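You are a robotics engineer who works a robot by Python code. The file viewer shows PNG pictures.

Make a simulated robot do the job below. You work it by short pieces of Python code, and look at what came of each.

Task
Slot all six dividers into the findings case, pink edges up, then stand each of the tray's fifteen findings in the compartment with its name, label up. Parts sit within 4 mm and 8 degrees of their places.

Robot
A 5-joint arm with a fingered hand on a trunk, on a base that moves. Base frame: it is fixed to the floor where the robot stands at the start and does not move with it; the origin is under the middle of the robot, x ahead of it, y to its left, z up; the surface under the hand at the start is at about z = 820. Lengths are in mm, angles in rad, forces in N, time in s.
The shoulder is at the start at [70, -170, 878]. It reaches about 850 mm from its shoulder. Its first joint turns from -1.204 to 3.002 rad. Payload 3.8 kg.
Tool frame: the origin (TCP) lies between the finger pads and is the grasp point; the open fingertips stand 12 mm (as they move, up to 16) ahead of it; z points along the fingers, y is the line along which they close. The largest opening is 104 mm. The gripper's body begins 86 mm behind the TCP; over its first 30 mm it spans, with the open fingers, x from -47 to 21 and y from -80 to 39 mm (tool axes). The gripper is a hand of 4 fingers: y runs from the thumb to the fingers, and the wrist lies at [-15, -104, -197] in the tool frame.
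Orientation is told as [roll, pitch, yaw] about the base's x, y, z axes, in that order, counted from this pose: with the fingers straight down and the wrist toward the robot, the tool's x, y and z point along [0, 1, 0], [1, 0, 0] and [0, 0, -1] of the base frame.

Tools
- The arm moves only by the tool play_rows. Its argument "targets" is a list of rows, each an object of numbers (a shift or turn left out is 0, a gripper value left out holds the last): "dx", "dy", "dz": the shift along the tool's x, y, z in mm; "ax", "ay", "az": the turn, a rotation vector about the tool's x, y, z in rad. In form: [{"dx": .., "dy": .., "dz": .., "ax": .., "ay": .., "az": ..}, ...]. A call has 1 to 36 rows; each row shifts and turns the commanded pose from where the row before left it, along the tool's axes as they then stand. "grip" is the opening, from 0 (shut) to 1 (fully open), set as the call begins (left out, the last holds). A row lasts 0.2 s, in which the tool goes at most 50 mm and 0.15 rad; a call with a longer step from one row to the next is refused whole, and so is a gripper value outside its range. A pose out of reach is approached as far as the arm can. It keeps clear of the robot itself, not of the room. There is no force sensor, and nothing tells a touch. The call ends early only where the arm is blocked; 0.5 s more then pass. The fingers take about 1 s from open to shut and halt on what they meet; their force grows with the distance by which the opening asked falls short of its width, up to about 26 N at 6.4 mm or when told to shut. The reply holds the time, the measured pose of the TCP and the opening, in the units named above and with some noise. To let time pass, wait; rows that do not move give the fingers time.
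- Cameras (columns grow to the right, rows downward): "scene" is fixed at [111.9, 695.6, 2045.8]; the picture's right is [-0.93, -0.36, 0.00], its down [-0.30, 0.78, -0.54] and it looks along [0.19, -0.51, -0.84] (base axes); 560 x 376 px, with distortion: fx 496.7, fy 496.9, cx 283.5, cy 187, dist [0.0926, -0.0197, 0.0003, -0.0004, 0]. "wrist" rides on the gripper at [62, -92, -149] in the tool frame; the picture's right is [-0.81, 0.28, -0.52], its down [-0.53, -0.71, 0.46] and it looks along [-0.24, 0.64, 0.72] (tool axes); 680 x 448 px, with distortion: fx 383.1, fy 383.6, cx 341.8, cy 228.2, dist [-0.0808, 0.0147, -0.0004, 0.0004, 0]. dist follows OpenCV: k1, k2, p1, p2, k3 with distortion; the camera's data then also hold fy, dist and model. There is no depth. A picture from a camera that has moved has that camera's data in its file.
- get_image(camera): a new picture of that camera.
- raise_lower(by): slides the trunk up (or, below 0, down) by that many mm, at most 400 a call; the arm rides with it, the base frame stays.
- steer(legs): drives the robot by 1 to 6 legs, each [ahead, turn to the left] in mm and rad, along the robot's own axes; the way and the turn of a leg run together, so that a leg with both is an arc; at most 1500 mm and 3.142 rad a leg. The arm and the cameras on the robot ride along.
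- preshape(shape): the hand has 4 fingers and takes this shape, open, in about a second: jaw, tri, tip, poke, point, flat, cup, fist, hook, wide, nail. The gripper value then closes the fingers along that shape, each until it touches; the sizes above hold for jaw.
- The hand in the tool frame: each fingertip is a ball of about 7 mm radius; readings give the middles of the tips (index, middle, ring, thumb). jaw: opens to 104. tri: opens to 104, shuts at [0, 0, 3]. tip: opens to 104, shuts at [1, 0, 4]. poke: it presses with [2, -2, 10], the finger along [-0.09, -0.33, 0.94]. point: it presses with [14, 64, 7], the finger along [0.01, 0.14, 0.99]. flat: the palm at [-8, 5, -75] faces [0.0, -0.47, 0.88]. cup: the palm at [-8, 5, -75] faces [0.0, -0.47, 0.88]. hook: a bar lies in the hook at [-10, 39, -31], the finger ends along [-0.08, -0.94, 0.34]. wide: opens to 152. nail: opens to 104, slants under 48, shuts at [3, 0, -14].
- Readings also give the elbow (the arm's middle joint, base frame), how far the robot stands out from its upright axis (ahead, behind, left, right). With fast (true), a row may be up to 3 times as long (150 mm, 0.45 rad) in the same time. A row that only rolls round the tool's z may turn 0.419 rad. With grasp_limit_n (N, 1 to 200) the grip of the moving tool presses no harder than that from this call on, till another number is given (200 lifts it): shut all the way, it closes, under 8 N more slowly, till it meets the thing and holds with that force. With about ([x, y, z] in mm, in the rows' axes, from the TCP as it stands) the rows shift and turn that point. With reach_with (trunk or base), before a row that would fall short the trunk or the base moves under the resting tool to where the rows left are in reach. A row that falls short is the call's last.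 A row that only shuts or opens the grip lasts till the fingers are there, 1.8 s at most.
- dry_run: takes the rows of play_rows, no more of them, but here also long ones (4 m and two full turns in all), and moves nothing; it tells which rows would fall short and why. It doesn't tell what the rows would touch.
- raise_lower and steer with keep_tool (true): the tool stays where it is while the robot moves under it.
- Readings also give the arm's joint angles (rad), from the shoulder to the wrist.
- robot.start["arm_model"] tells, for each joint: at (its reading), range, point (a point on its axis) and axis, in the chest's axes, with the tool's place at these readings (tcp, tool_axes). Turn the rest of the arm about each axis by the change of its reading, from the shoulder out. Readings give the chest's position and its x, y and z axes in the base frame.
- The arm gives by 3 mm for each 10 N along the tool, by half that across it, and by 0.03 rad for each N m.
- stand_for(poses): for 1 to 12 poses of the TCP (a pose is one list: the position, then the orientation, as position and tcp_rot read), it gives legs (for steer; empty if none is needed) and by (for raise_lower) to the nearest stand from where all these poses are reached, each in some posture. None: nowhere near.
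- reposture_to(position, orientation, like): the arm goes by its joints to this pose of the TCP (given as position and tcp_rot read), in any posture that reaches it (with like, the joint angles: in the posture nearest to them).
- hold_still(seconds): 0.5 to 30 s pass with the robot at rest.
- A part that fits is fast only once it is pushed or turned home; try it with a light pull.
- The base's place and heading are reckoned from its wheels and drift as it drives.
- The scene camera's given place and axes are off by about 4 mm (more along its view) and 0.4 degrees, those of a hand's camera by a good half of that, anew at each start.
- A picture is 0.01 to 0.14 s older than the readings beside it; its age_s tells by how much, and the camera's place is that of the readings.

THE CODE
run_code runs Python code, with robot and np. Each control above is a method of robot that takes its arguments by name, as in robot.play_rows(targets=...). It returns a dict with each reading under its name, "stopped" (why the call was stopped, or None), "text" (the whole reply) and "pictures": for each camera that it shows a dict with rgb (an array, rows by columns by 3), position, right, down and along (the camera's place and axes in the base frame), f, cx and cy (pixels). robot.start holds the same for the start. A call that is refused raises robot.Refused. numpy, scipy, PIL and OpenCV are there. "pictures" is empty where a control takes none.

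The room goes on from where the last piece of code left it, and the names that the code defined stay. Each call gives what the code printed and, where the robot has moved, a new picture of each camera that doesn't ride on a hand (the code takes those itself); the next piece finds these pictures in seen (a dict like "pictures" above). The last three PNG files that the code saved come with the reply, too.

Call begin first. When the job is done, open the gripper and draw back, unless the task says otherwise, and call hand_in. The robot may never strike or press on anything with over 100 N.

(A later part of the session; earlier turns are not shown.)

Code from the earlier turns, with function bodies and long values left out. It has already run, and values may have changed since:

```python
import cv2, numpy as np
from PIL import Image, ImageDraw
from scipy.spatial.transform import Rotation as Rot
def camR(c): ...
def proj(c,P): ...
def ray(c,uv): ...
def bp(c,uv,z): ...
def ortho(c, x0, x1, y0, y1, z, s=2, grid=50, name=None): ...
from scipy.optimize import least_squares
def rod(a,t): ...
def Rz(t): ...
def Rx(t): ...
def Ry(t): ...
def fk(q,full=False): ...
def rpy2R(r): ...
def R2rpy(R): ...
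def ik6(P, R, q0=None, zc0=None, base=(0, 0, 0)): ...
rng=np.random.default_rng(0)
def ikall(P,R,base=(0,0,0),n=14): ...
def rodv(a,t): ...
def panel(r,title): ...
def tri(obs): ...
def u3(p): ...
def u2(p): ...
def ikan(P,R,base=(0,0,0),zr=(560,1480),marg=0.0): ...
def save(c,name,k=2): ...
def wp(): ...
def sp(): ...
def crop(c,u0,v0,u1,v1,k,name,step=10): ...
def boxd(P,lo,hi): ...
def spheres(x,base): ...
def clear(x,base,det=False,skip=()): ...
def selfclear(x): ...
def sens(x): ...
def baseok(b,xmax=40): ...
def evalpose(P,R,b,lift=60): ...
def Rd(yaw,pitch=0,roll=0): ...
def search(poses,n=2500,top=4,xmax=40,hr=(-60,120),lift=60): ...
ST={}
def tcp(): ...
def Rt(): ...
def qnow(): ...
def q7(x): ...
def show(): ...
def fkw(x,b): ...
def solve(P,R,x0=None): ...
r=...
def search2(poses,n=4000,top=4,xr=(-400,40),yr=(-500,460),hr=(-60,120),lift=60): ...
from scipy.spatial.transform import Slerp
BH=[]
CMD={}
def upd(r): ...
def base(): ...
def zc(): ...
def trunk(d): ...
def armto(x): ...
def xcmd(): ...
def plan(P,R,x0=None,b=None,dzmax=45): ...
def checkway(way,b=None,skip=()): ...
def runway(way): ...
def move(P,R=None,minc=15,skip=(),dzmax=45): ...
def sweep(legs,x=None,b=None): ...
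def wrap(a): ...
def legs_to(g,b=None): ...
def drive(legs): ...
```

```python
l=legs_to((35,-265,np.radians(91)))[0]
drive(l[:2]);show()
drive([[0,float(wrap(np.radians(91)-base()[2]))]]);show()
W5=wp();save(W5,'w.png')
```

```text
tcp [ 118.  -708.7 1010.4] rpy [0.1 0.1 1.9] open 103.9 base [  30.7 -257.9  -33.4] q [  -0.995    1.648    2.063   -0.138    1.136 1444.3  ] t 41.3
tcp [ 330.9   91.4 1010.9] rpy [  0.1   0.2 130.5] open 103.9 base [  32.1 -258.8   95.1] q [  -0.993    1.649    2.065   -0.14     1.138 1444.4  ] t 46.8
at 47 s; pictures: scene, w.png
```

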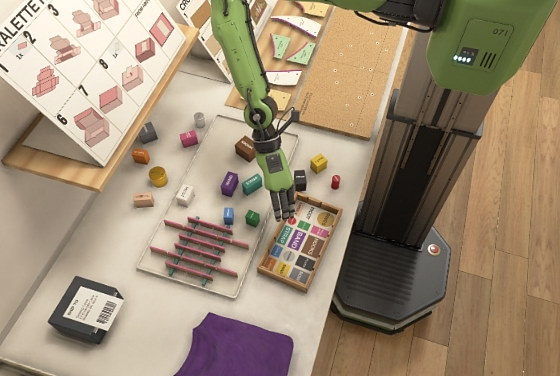

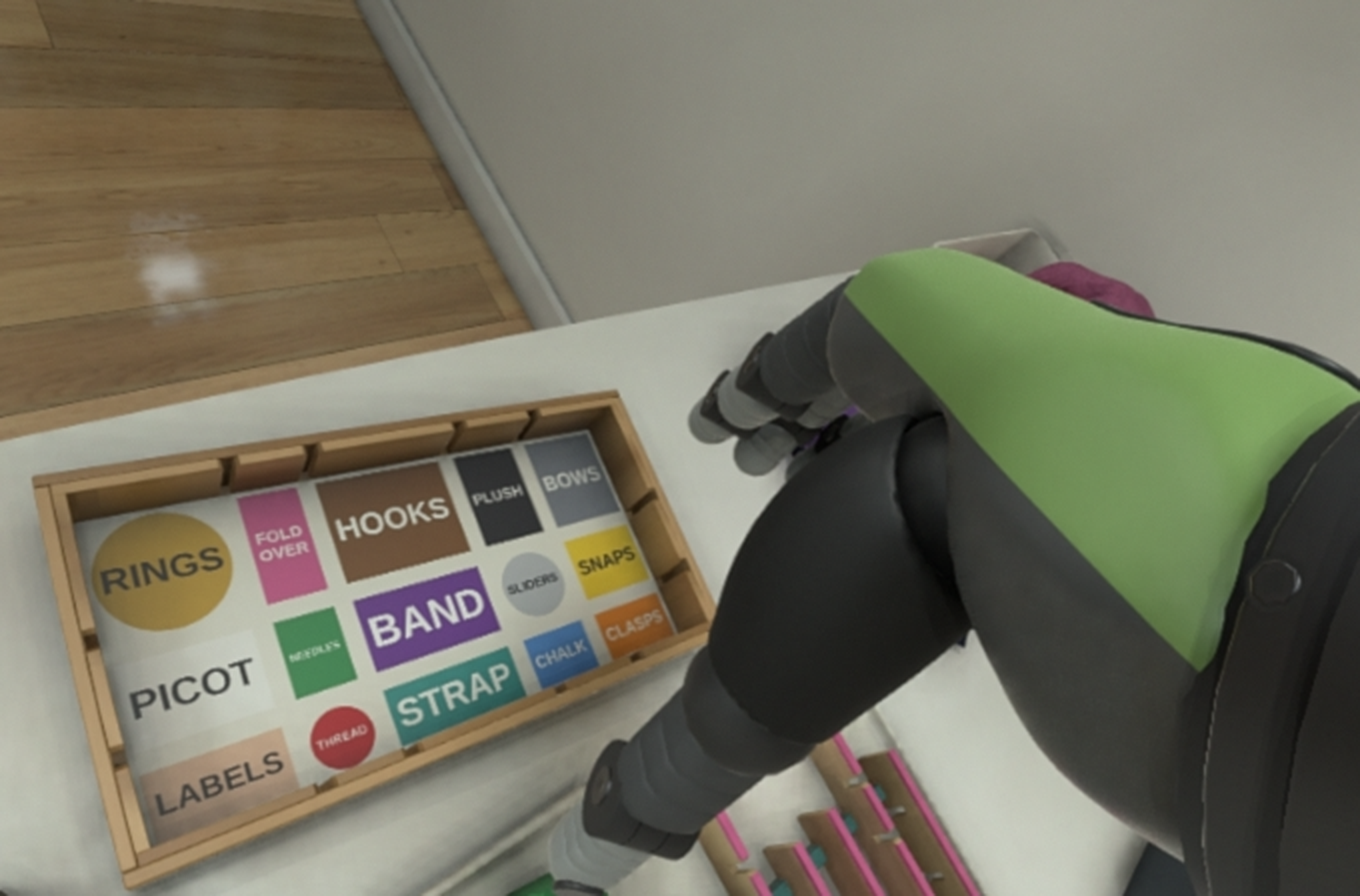

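```python
drive([[0,float(wrap(np.radians(91)-base()[2]))]]);show()
def grip(g,lim=None):
    kw={} if lim is None else {'grasp_limit_n':lim}
    r=upd(robot.play_rows(targets=[{'grip':float(g)}],**kw)); return r
ims=[]
for sh in ['jaw','tri','tip','nail']:
    upd(robot.preshape(shape=sh));row=[]
    for g in (.4,.2,0):
        r=grip(g);print(sh,g,r['opening'],r['fingertips'],r['position'])
        row.append(wp()['rgb'][130:448,180:620])
    ims.append(np.hstack(row))
Image.fromarray(np.vstack(ims)).save('h.png')
print(r['text'])
```

```text
tcp [ 354.    69.4 1010.7] rpy [ -0.1   0.2 126.3] open 103.9 base [  31.7 -258.2   91. ] q [  -0.993    1.646    2.063   -0.138    1.136 1444.   ] t 47.9
Traceback (most recent call last):
  File "code16", line 10, in <module>
    r=grip(g);print(sh,g,r['opening'],r['fingertips'],r['position'])
  File "code16", line 5, in grip
    r=upd(robot.play_rows(targets=[{'grip':float(g)}],**kw)); return r
          ~~~~~~~~~~~~~~~^^^^^^^^^^^^^^^^^^^^^^^^^^^^^^^^^^
Refused: a row must be an object with the names that the interface gives
at 49 s; pictures: scene
```

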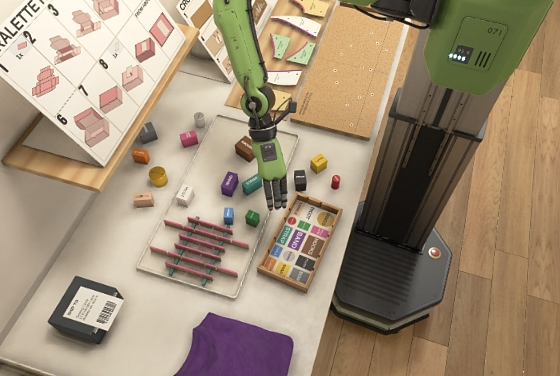

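```python
def grip(g,lim=None,n=1):
    kw={} if lim is None else {'grasp_limit_n':lim}
    r=upd(robot.play_rows(targets=[{'dz':0}]*n,grip=float(g),**kw)); return r
ims=[]
for sh in ['jaw','tri','tip','nail']:
    upd(robot.preshape(shape=sh));row=[]
    for g in (.4,.2,0):
        r=grip(g);print(sh,g,r['opening'],r['fingertips'],r['position'])
        row.append(wp()['rgb'][130:448,180:620])
    ims.append(np.hstack(row))
Image.fromarray(np.vstack(ims)).save('h.png')
print(r['text'])
```

```text
jaw 0.4 42.7 [[6.3, 27.3, 3.8], [-11.2, 29.1, 4.1], [-27.5, 29.2, -0.4], [0.7, -26.6, 2.2]] [354.5, 67.8, 1009.8]
jaw 0.2 20.3 [[6.3, 17.0, 3.9], [-10.7, 17.4, 2.9], [-27.4, 17.5, -0.2], [-0.1, -14.8, 2.2]] [354.5, 67.8, 1009.8]
jaw 0 0.0 [[6.0, 5.0, 4.4], [-10.9, 3.2, 2.6], [-26.5, 3.6, 1.4], [-0.2, -4.3, 1.6]] [354.5, 67.9, 1009.8]
tri 0.4 41.8 [[8.7, 28.2, 3.5], [-9.3, 28.3, 3.8], [-24.7, -6.5, -54.9], [-0.3, -28.0, 3.2]] [354.5, 67.8, 1009.8]
tri 0.2 19.2 [[7.4, 12.0, 3.3], [-9.3, 12.0, 1.9], [-25.4, -6.9, -56.5], [1.2, -9.6, 0.5]] [354.5, 67.9, 1009.8]
tri 0 0.0 [[9.6, 2.1, 4.0], [-7.9, 1.8, 3.2], [-24.4, -7.8, -58.0], [-0.3, -1.9, 2.0]] [354.5, 67.8, 1009.8]
tip 0.4 41.0 [[0.3, 26.5, 4.0], [-8.6, -3.9, -47.5], [-24.9, -5.3, -55.2], [-0.3, -28.5, 3.4]] [354.5, 67.8, 1009.8]
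tip 0.2 18.9 [[1.1, 11.8, 3.5], [-8.5, -4.6, -47.9], [-25.4, -7.0, -56.2], [0.7, -13.0, 2.0]] [354.5, 67.8, 1009.8]
tip 0 0.0 [[2.5, 5.2, 3.5], [-8.9, -3.3, -48.6], [-24.4, -6.9, -57.4], [0.1, -3.8, 3.3]] [354.5, 67.9, 1009.8]
nail 0.4 41.5 [[2.4, 27.6, -14.2], [-9.1, -3.9, -47.1], [-25.5, -7.4, -55.1], [1.1, -28.3, -15.5]] [354.5, 67.9, 1009.8]
nail 0.2 19.4 [[3.0, 15.0, -14.9], [-9.0, -4.3, -47.8], [-24.7, -6.6, -55.7], [2.9, -15.9, -16.2]] [354.5, 67.8, 1009.8]
nail 0 0.0 [[4.4, 4.5, -13.1], [-9.0, -4.3, -47.8], [-24.9, -6.2, -55.1], [1.7, -7.0, -13.7]] [354.5, 67.9, 1009.8]
t: 70.1
position: [354.5, 67.9, 1009.8]
tcp_rot: [-0.001, 0.004, 2.204]
opening: 0.0
shape: nail
fingertips: [[4.4, 4.5, -13.1], [-9.0, -4.3, -47.8], [-24.9, -6.2, -55.1], [1.7, -7.0, -13.7]]
joint angles: [-0.995, 1.646, 0.0, 2.063, 0.0, -0.138, 1.136]
elbow: [535.0, -142.0, 1436.5]
joints allow a turn about the tool's z of: [0.175, -0.175]
trunk travel left (down, up): [-897.0, 43.0]
robot x, y, heading: [29.8, -254.8, 1.587]
stands out: [375.0, 272.0, 309.0, 576.0]
chest position: [33.5, -259.1, 1445.7]
chest axes: [[-0.0173, 0.9999, 0.0], [-0.9999, -0.0173, 0.0003], [0.0003, 0.0, 1.0]]
at 70 s; pictures: scene, h.png
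```

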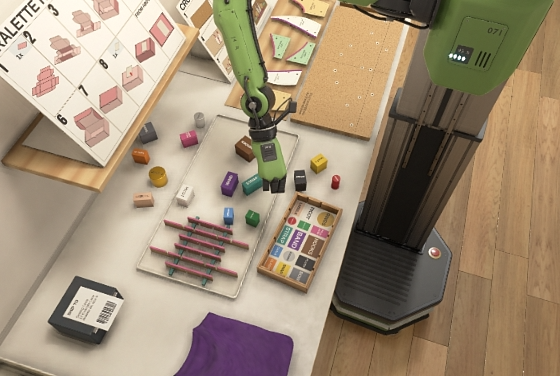

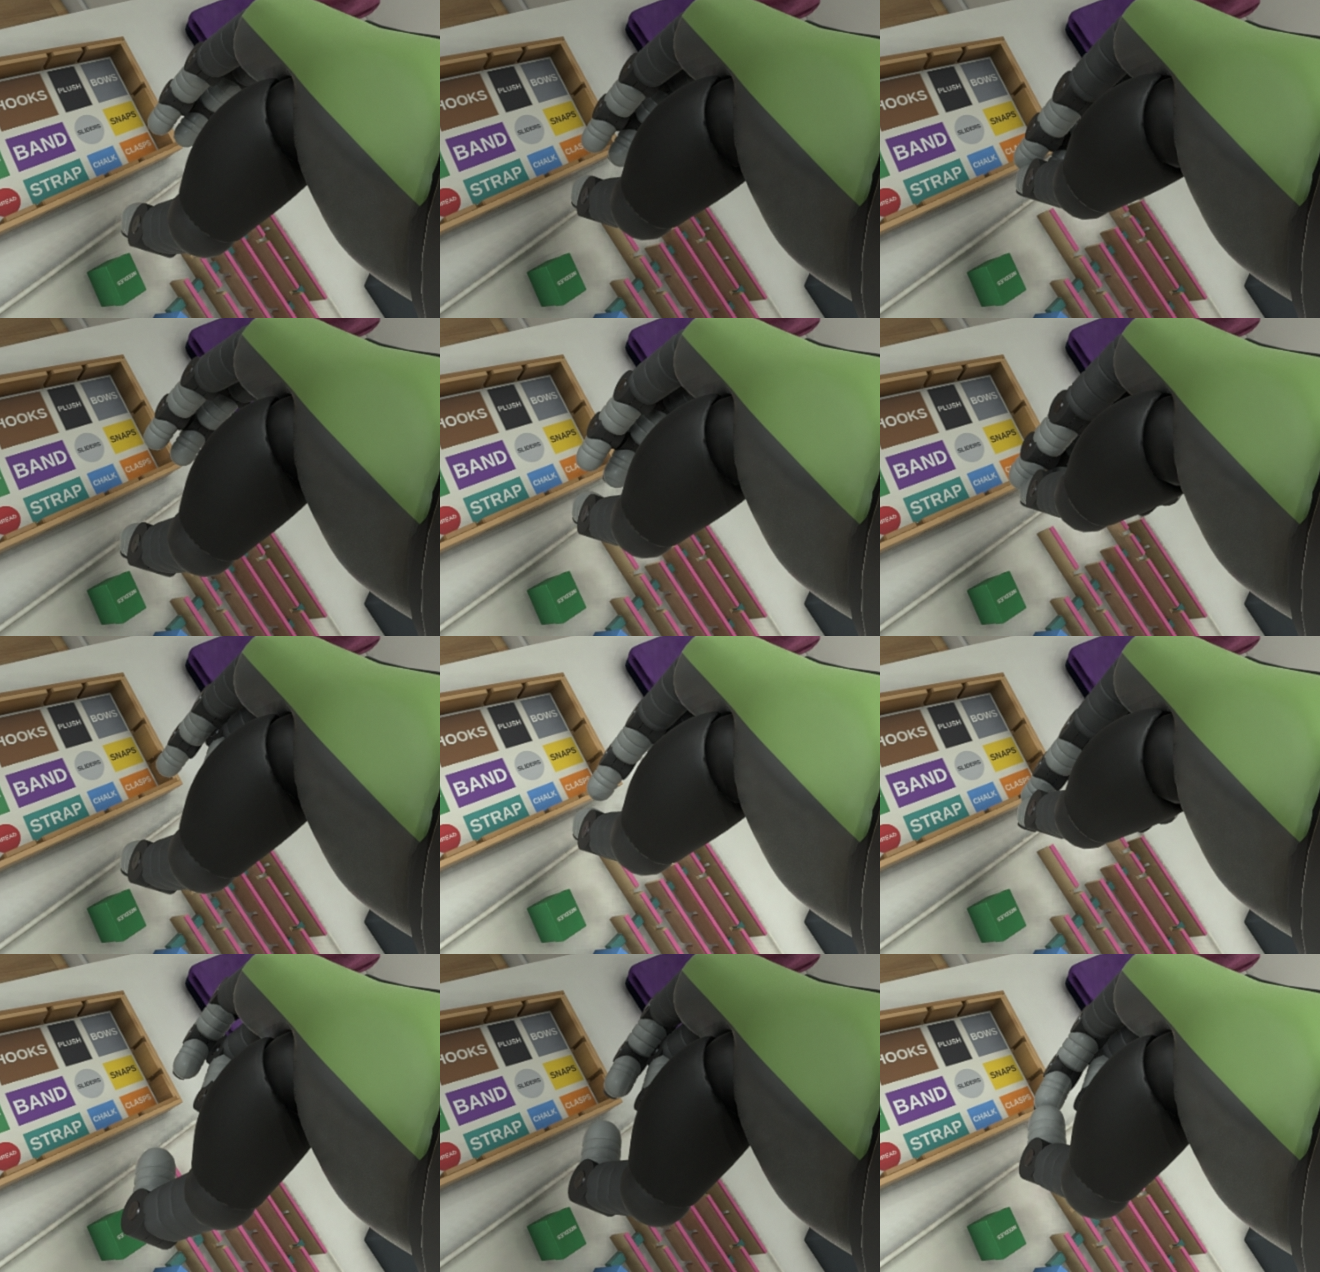

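```python
upd(robot.preshape(shape='jaw'));grip(.25)
def snap():
    upd(robot.hold_still(seconds=.5))
    c=wp(); c['tcp']=tcp();c['Rt']=Rt();c['cmdP']=CMD['P'].copy();c['cmdR']=CMD['R'].copy();c['tips']=np.array(ST['fingertips']);c['q']=qnow();return c
V=[]
for P,yaw in [((350,100,990),126),((330,130,930),126),((340,140,920),100),((370,150,980),92),((340,90,900),92),((330,100,910),150),((320,110,920),177),((330,140,990),177),((300,150,900),165),((350,170,940),150)]:
    try:
        move(P,Rd(yaw)); c=snap(); V.append(c); print(P,yaw,(c['tcp']-c['cmdP']).round(1),np.degrees(Rot.from_matrix(c['Rt']@c['cmdR'].T).as_rotvec()).round(2),c['Rt'].T@(c['position']-c['tcp']))
    except Exception as e: print(P,yaw,e)
def sheet(ims,n,name):
    ims=list(ims)
    while len(ims)%n: ims.append(np.zeros_like(ims[0]))
    Image.fromarray(np.vstack([np.hstack(ims[i:i+n]) for i in range(0,len(ims),n)])).save(name)
sheet([c['rgb'][:,:520] for c in V],3,'v.png')
```

```text
(350, 100, 990) 126 [-0.9  0.6  0.1] [-0.15 -0.18  0.28] [  59.723  -92.977 -148.689]
(330, 130, 930) 126 [ 0.5 -0.7 -0. ] [-0.15 -0.18  0.28] [  61.099  -93.333 -149.289]
(340, 140, 920) 100 [-0.4  0.3  0.7] [-0.05 -0.07 -0.02] [  61.288  -92.498 -148.469]
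(370, 150, 980) 92 [0.7 0.7 0.6] [0.05 0.12 0.25] [  62.415  -93.489 -148.669]
(340, 90, 900) 92 [ 0.1  0.1 -0.3] [-0.06  0.11  0.25] [  61.778  -92.811 -149.584]
(330, 100, 910) 150 [ 0.1 -0.9  0.3] [ 0.03  0.05 -0.06] [  60.603  -93.383 -148.093]
(320, 110, 920) 177 [ 0.2 -0.2 -0.4] [ 0.22 -0.24 -0.01] [  62.089  -91.825 -150.783]
(330, 140, 990) 177 [-0.4 -0.1  0.9] [ 0.22 -0.24 -0.01] [  61.206  -93.57  -148.173]
(300, 150, 900) 165 [ 0.5 -0.8  0.5] [-0.01 -0.06 -0.05] [  61.153  -92.384 -147.608]
(350, 170, 940) 150 [ 0.2 -1.2 -0. ] [-0.01 -0.13  0.17] [  59.218  -92.776 -148.074]
at 117 s; pictures: scene, v.png
```

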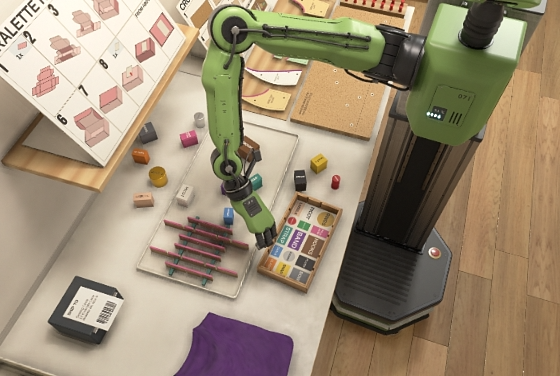

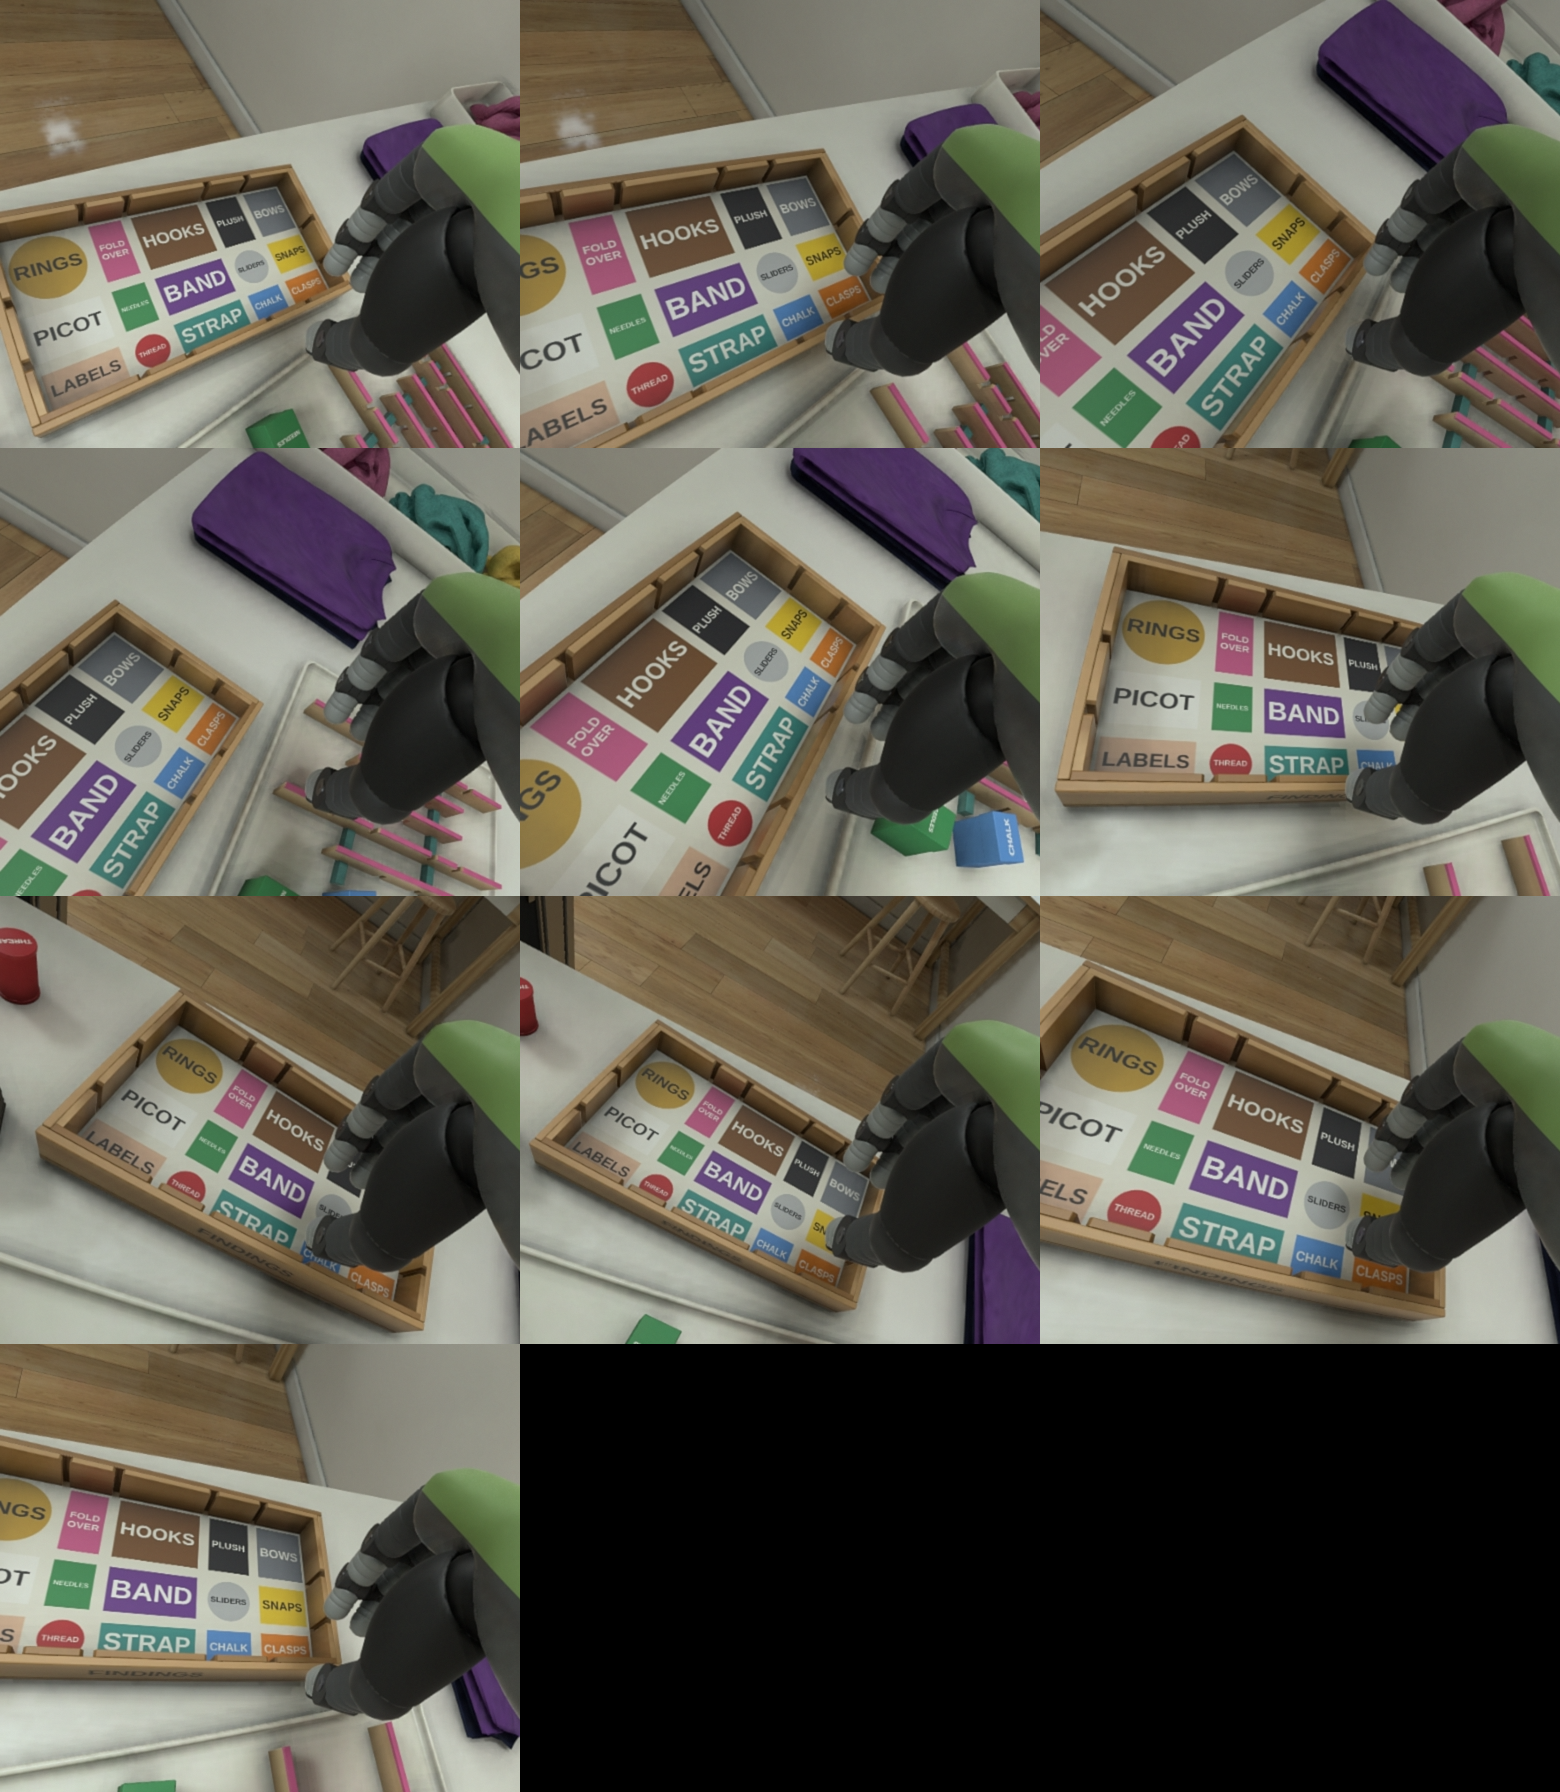

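```python
import pickle
RC_T=np.mean([camR(c)@c['Rt'] for c in V],0);u_,s_,vt_=np.linalg.svd(RC_T);RC_T=u_@vt_   # rows: cam axes in tool
print(RC_T,[np.degrees(Rot.from_matrix(RC_T.T@camR(c)@c['Rt']).magnitude()).round(2) for c in V])
PC_T=np.mean([c['Rt'].T@(c['position']-c['tcp']) for c in V],0);print(PC_T)
X0,X1,Y0,Y1,SS=190,390,-60,260,3
O=[ortho(c,X0,X1,Y0,Y1,824,s=SS,grid=0) for c in V]
sheet([cv2.resize(o,None,fx=.55,fy=.55,interpolation=cv2.INTER_AREA) for o in O],3,'v.png')
ortho(V[0],X0,X1,Y0,Y1,824,s=4,name='o.png');
```

```text
[[-0.81   0.275 -0.517]
 [-0.533 -0.713  0.456]
 [-0.243  0.645  0.724]] [np.float64(0.09), np.float64(0.15), np.float64(0.15), np.float64(0.22), np.float64(0.11), np.float64(0.16), np.float64(0.1), np.float64(0.17), np.float64(0.07), np.float64(0.14)]
[  61.057  -92.904 -148.743]
at 117 s; pictures: v.png, o.png
```

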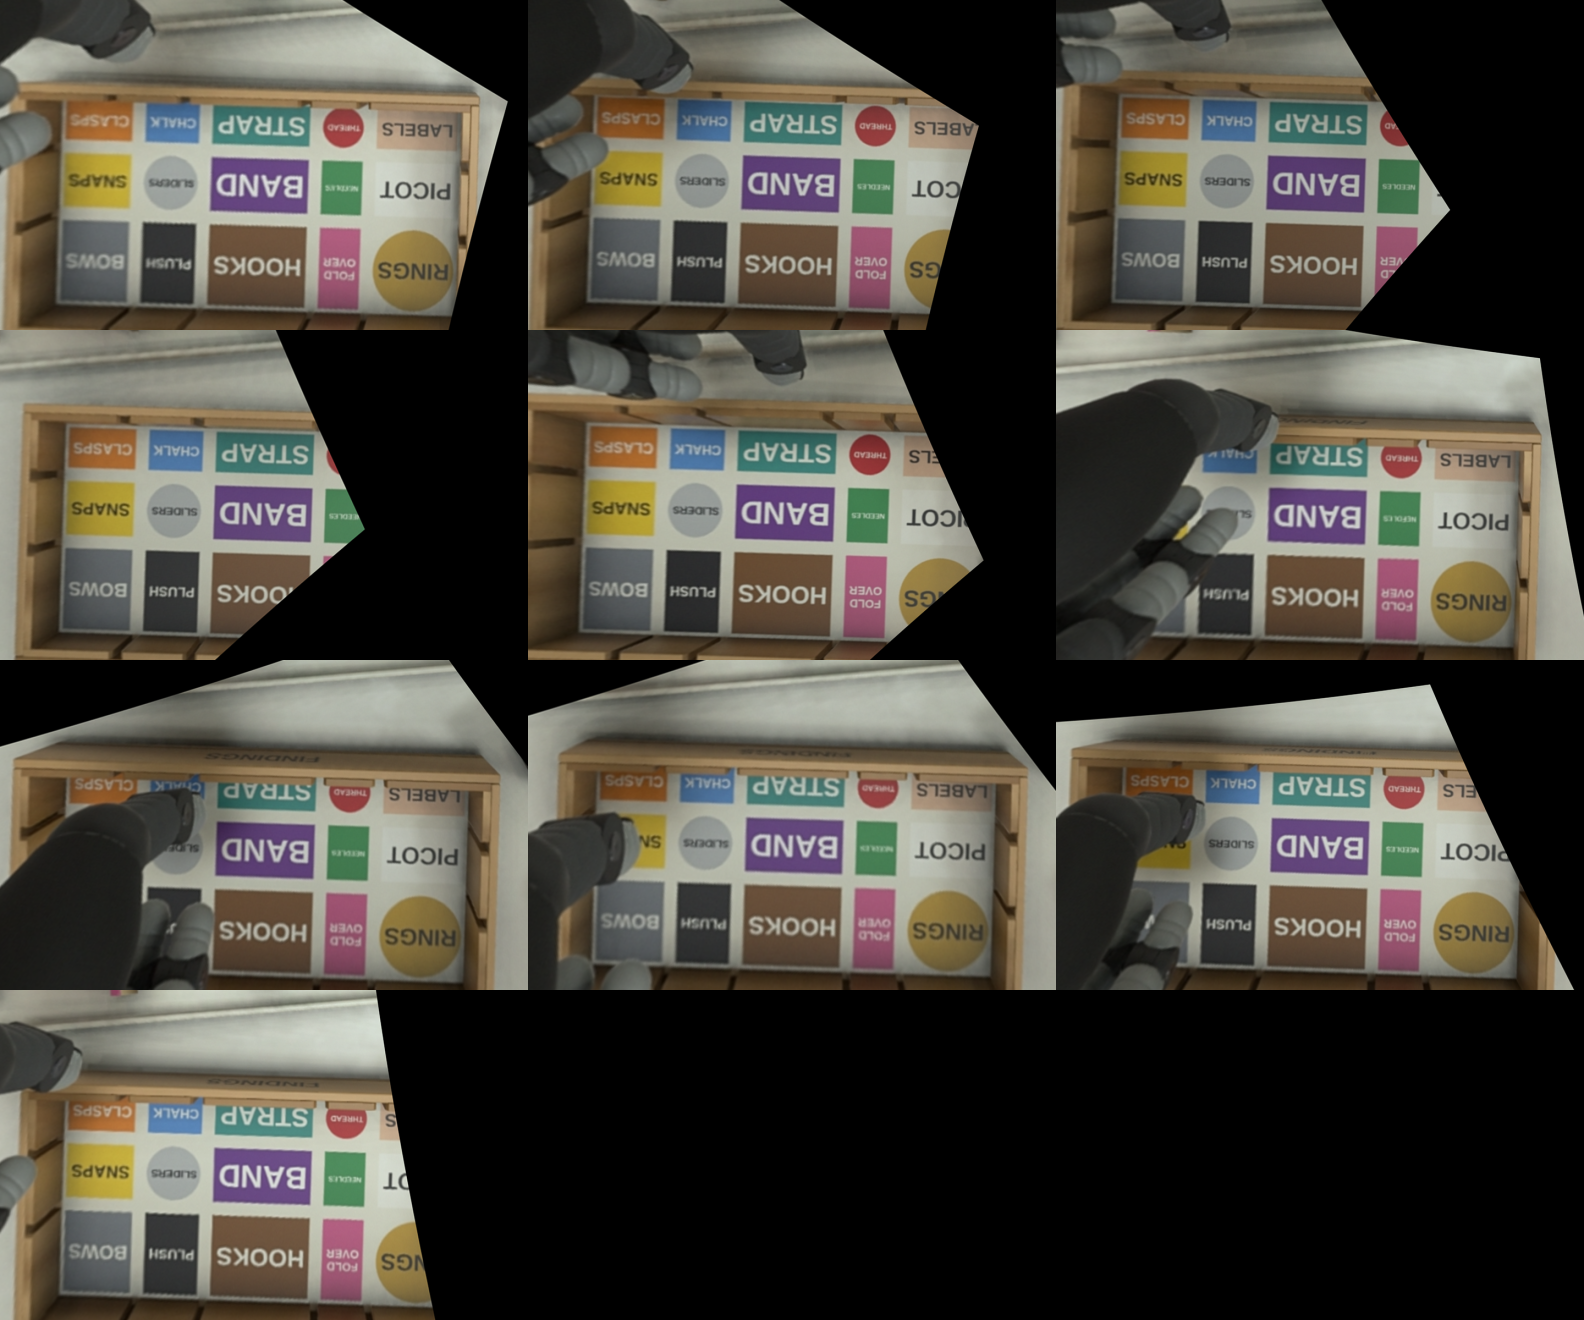

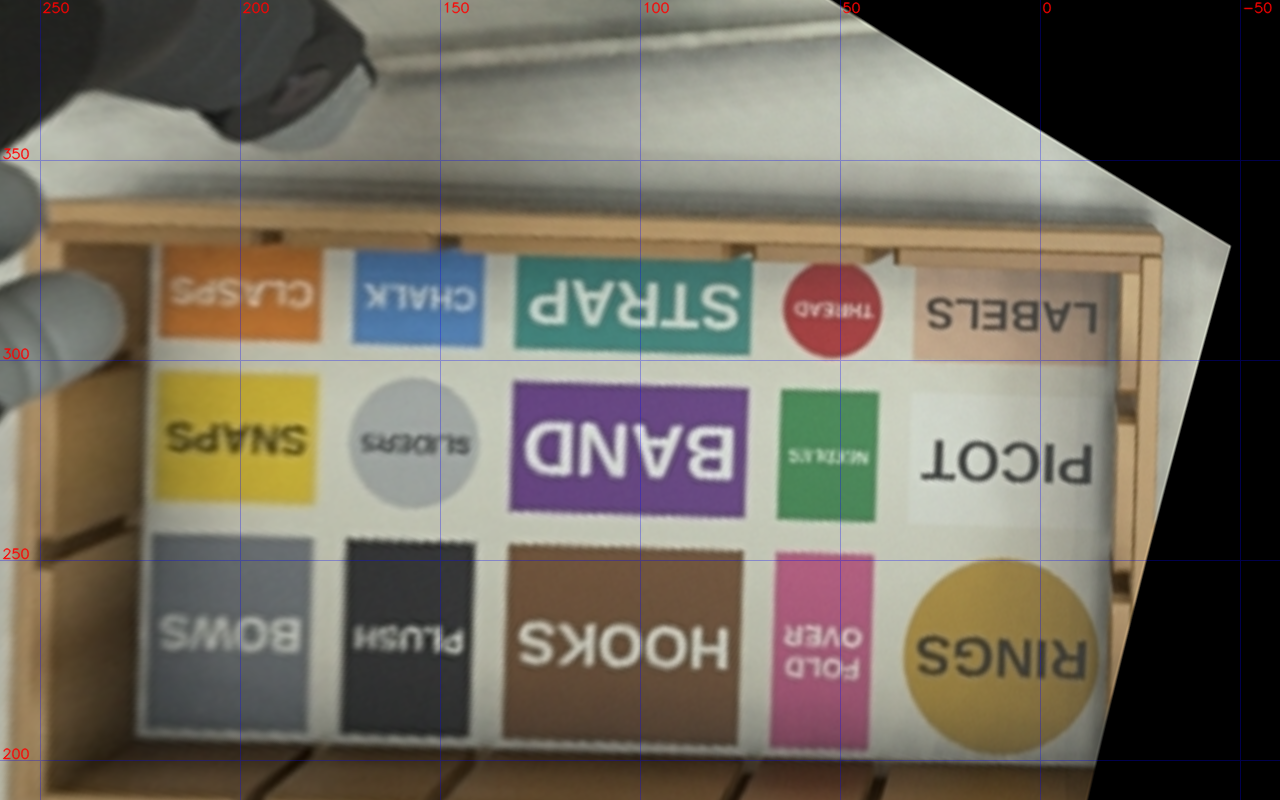

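```python
G=[cv2.GaussianBlur(o.astype(np.float32),(0,0),1.2) for o in O]
def px2w(px): return np.c_[X1-(px[:,1]+.5)/SS,Y1-(px[:,0]+.5)/SS,np.full(len(px),824.)]
mask=np.zeros(O[0].shape[:2],np.uint8);cv2.fillPoly(mask,[np.array([[135,215],[815,230],[800,545],[125,530]])],255)
fp=cv2.goodFeaturesToTrack(cv2.cvtColor(O[0],cv2.COLOR_RGB2GRAY),160,.03,14,mask=mask,blockSize=7).reshape(-1,2).round().astype(int)
def match(A,B,p,h=15,s=16):
    T=A[p[1]-h:p[1]+h+1,p[0]-h:p[0]+h+1];I=B[p[1]-h-s:p[1]+h+s+1,p[0]-h-s:p[0]+h+s+1]
    m=cv2.matchTemplate(I,T,cv2.TM_CCOEFF_NORMED);_,mx,_,(x,y)=cv2.minMaxLoc(m)
    if mx<.93 or x in(0,2*s) or y in(0,2*s): return None
    Z=m[y-1:y+2,x-1:x+2];g=np.array([Z[1,2]-Z[1,0],Z[2,1]-Z[0,1]])/2
    H=np.array([[Z[1,2]+Z[1,0]-2*Z[1,1],(Z[2,2]+Z[0,0]-Z[0,2]-Z[2,0])/4],[0,Z[2,1]+Z[0,1]-2*Z[1,1]]]);H[1,0]=H[0,1]
    if np.linalg.eigvalsh(H).max()>-.002: return None
    return p+np.array([x-s,y-s])-np.linalg.solve(H,g)
obs=[]
for vi,c in enumerate(V):
    L=[(k,match(G[0],G[vi],p)) for k,p in enumerate(fp)];L=[(k,m) for k,m in L if m is not None]
    d=np.array([m-fp[k] for k,m in L]);md=np.median(d,0);L=[l for l,dd in zip(L,d) if np.linalg.norm(dd-md)<5]
    obs.append((np.array([k for k,m in L]),proj(c,px2w(np.array([m for k,m in L])))));print(vi,len(L),md/SS)
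def toolpose(c):
    R=camR(c).T@RC_T
    R=Rot.from_matrix([R,R,R,c['Rt']]).mean().as_matrix() if 'Rt' in c else R
    p=(c['position']-R@PC_T+c['tcp'])/2 if 'tcp' in c else c['position']-R@PC_T
    return p,R
def mkcam(c,p,R,he):
    Rc=Rot.from_rotvec(he[3:]).as_matrix()@RC_T@R.T
    d=dict(c);d.update(position=p+R@(PC_T+he[:3]),right=Rc[0],down=Rc[1],along=Rc[2],p=p,R=R);return d
TP=[toolpose(c) for c in V];nv=len(V);pw=px2w(fp.astype(float))[:,:2]
def resid(z):
    he=z[:6];zf=z[6];dv=z[7:7+6*nv].reshape(nv,6);pts=np.c_[z[7+6*nv:].reshape(-1,2),np.full(len(fp),zf)];r=[]
    for i,c in enumerate(V):
        cc=mkcam(c,TP[i][0]+dv[i,:3],Rot.from_rotvec(dv[i,3:]).as_matrix()@TP[i][1],he)
        r.append(((proj(cc,pts[obs[i][0]])-obs[i][1])/.2).ravel())
    r+=[(dv[:,:3]/.5).ravel(),(dv[:,3:]/.0015).ravel(),he[:3]/2.5,he[3:]/.005,(pts[:,:2]-pw).ravel()/50]
    return np.concatenate(r)
z0=np.r_[np.zeros(6),824,np.zeros(6*nv),pw.ravel()]
sol=least_squares(resid,z0,loss='soft_l1',f_scale=2,x_scale='jac',max_nfev=30)
z=sol.x;C=np.linalg.inv(sol.jac.T@sol.jac);sd=np.sqrt(np.diag(C))
print('he',z[:3],np.degrees(z[3:6]),'sd',sd[:3],np.degrees(sd[3:6]),'zf',z[6],sd[6],'rms',np.sqrt(np.mean(sol.fun**2)))
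dv=z[7:7+6*nv].reshape(nv,6);print(np.c_[dv[:,:3],np.degrees(dv[:,3:]),[TP[i][0]+dv[i,:3]-V[i]['cmdP'] for i in range(nv)]].round(2))
```

```text
0 149 [0. 0.]
1 133 [ 2.069 -0.901]
2 108 [ 0.229 -0.868]
3 96 [ 1.982 -1.062]
4 131 [-1.671 -1.443]
5 112 [1.095 0.399]
6 103 [3.695 3.164]
7 136 [4.114 0.208]
8 112 [2.679 0.78 ]
9 126 [1.725 0.579]
he [ 0.968 -1.415  0.017] [ 0.211 -0.34   0.13 ] sd [0.506 0.49  2.499] [0.124 0.109 0.166] zf 828.4567528944723 2.680963349107833 rms 0.23142330745512976
[[-0.02 -0.59 -0.03  0.   -0.02 -0.04 -0.43  0.38  0.07]
 [-0.68  0.99  0.25  0.05 -0.01  0.08 -0.03  0.04  0.49]
 [ 0.32 -0.2  -0.17  0.05 -0.04  0.04 -0.28  0.14  0.29]
 [-0.37  0.37 -0.07  0.05 -0.02  0.02 -0.17  0.51  0.4 ]
 [ 0.35 -0.39 -0.22  0.01  0.01  0.01  0.14 -0.23 -0.06]
 [ 0.05  0.2   0.11 -0.04  0.02 -0.05  0.5  -0.45  0.18]
 [ 0.48  0.18 -0.42  0.02  0.02 -0.03  0.04 -0.58  0.21]
 [-0.09 -0.02 -0.15 -0.04 -0.03 -0.07 -0.14 -0.21  0.48]
 [-0.09  0.02  0.26 -0.04 -0.08  0.04  0.09 -0.7   0.24]
 [-0.06 -0.33  0.44 -0.01 -0.02 -0.    0.4  -0.79  0.11]]
at 117 s; pictures: none, as the robot has not moved
```

```python
def addview(P,R):
    move(P,R); c=snap(); V.append(c)
for P,yaw,pi,ro in [((330,140,960),140,25,0),((280,150,950),140,40,0),((380,120,930),140,-18,0),((330,100,940),130,0,25),((340,110,940),130,0,-25),((300,130,950),120,30,-15),((350,110,930),100,-12,15)]:
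    try: addview(P,Rd(yaw,pi,ro)); print(P,yaw,pi,ro,'ok',qnow())
    except Exception as e: print(P,yaw,pi,ro,e)
sheet([c['rgb'][:,:520] for c in V[10:]],3,'v.png')
```

```text
(330, 140, 960) 140 25 0 no path at t=1.00 e=24.4 [  -1.152    2.552    1.9     -0.043    1.727 1384.042]
(280, 150, 950) 140 40 0 no path at t=0.56 e=2.0 [  -1.078    2.566    1.926    0.052    1.694 1329.863]
(380, 120, 930) 140 -18 0 ok [  -0.833    1.56     1.761    0.475    0.969 1320.9  ]
(330, 100, 940) 130 0 25 ok [  -0.93     1.906    1.843    0.475    1.607 1303.9  ]
(340, 110, 940) 130 0 -25 ok [  -0.819    1.557    2.374   -0.688    0.775 1307.8  ]
(300, 130, 950) 120 30 -15 no path at t=0.60 e=15.3 [  -1.152    2.557    2.251   -0.735    1.831 1349.993]
(350, 110, 930) 100 -12 15 ok [  -0.808    1.326    1.998   -0.089    1.367 1350.2  ]
at 137 s; pictures: scene, v.png
```

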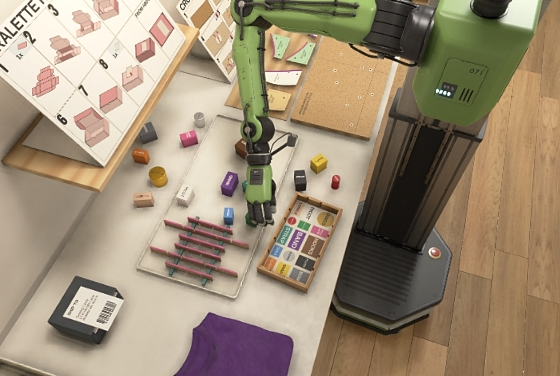

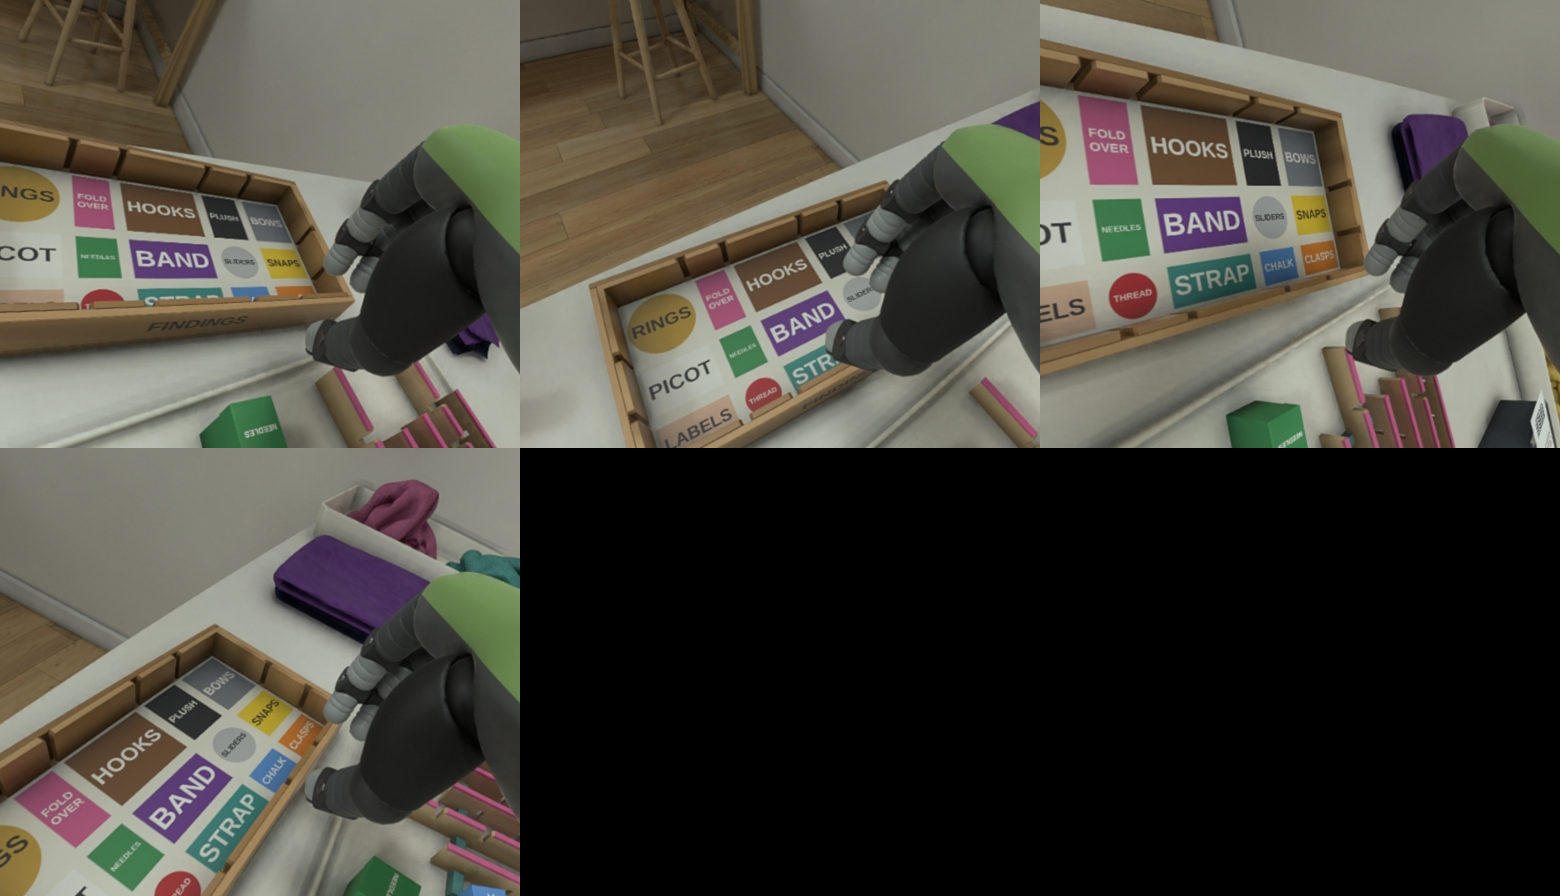

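```python
HE=z[:6].copy();ZF=z[6]
TP=[toolpose(c) for c in V];nv=len(V)
VC=[mkcam(c,*TP[i],HE) for i,c in enumerate(V)]
O=[ortho(c,X0,X1,Y0,Y1,ZF,s=SS,grid=0) for c in VC]
G=[cv2.GaussianBlur(o.astype(np.float32),(0,0),1.2) for o in O]
def px2w(px): return np.c_[X1-(px[:,1]+.5)/SS,Y1-(px[:,0]+.5)/SS,np.full(len(px),ZF)]
fp=cv2.goodFeaturesToTrack(cv2.cvtColor(O[0],cv2.COLOR_RGB2GRAY),160,.03,14,mask=mask,blockSize=7).reshape(-1,2).round().astype(int)
obs=[]
for vi,c in enumerate(VC):
    L=[(k,match(G[0],G[vi],p)) for k,p in enumerate(fp)];L=[(k,m) for k,m in L if m is not None]
    d=np.array([m-fp[k] for k,m in L]);md=np.median(d,0);L=[l for l,dd in zip(L,d) if np.linalg.norm(dd-md)<4]
    obs.append((np.array([k for k,m in L]),proj(c,px2w(np.array([m for k,m in L])))))
pw=px2w(fp.astype(float))[:,:2]
TP=[((2*TP[i][0]+V[i]['cmdP'])/3,TP[i][1]) for i in range(nv)]
z0=np.r_[HE,ZF,np.zeros(6*nv),pw.ravel()]
sol=least_squares(resid,z0,loss='soft_l1',f_scale=2,x_scale='jac',max_nfev=30)
z=sol.x;C=np.linalg.inv(sol.jac.T@sol.jac);sd=np.sqrt(np.diag(C))
print('he',z[:3],np.degrees(z[3:6]),'sd',sd[:3],np.degrees(sd[3:6]),'zf',z[6],sd[6],'rms',np.sqrt(np.mean(sol.fun**2)))
dv=z[7:7+6*nv].reshape(nv,6);print(np.c_[dv[:,:3],np.degrees(dv[:,3:]),[TP[i][0]+dv[i,:3]-V[i]['cmdP'] for i in range(nv)]].round(2))
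HE=z[:6].copy();ZF=z[6]
VC=[mkcam(c,TP[i][0]+dv[i,:3],Rot.from_rotvec(dv[i,3:]).as_matrix()@TP[i][1],HE) for i,c in enumerate(V)]
crop(VC[1],0,130,380,290,4,'c1.png');crop(VC[6],20,80,260,330,5,'c2.png');crop(VC[4],120,50,380,260,5,'c3.png');
```

```text
he [ 1.054 -1.249  0.468] [ 0.16  -0.295  0.207] sd [0.396 0.443 0.893] [0.068 0.064 0.084] zf 827.6516569337236 0.8171097686934624 rms 0.23415049142520167
[[-0.16 -0.34 -0.11 -0.   -0.01 -0.04 -0.43  0.31 -0.04]
 [-0.56  0.6   0.16  0.04 -0.    0.09 -0.13 -0.04  0.32]
 [-0.07 -0.29 -0.2   0.04 -0.03  0.04 -0.48 -0.05  0.1 ]
 [-0.51  0.29 -0.02  0.02 -0.    0.02 -0.38  0.39  0.29]
 [ 0.11 -0.63 -0.35  0.01  0.01  0.01 -0.03 -0.52 -0.24]
 [ 0.2   0.03 -0.05 -0.05  0.02 -0.05  0.5  -0.41 -0.  ]
 [ 0.25  0.15 -0.4  -0.    0.02 -0.02 -0.05 -0.35  0.02]
 [-0.24  0.17 -0.08 -0.04 -0.02 -0.06 -0.28  0.05  0.34]
 [-0.15 -0.11  0.1  -0.04 -0.08  0.04 -0.03 -0.6   0.08]
 [-0.03 -0.34  0.16 -0.02 -0.02 -0.    0.27 -0.66 -0.06]
 [-0.04 -0.61  0.74 -0.07 -0.06 -0.03  0.58 -0.44  0.53]
 [ 0.45  0.21  0.08  0.04 -0.01 -0.   -0.13  0.04  0.49]
 [ 0.56  0.3   0.19  0.06 -0.03  0.04  0.32 -0.28  0.23]
 [ 0.19  0.52 -0.13  0.05 -0.   -0.04  0.4   0.06 -0.01]]
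at 137 s; pictures: c1.png, c2.png, c3.png
```

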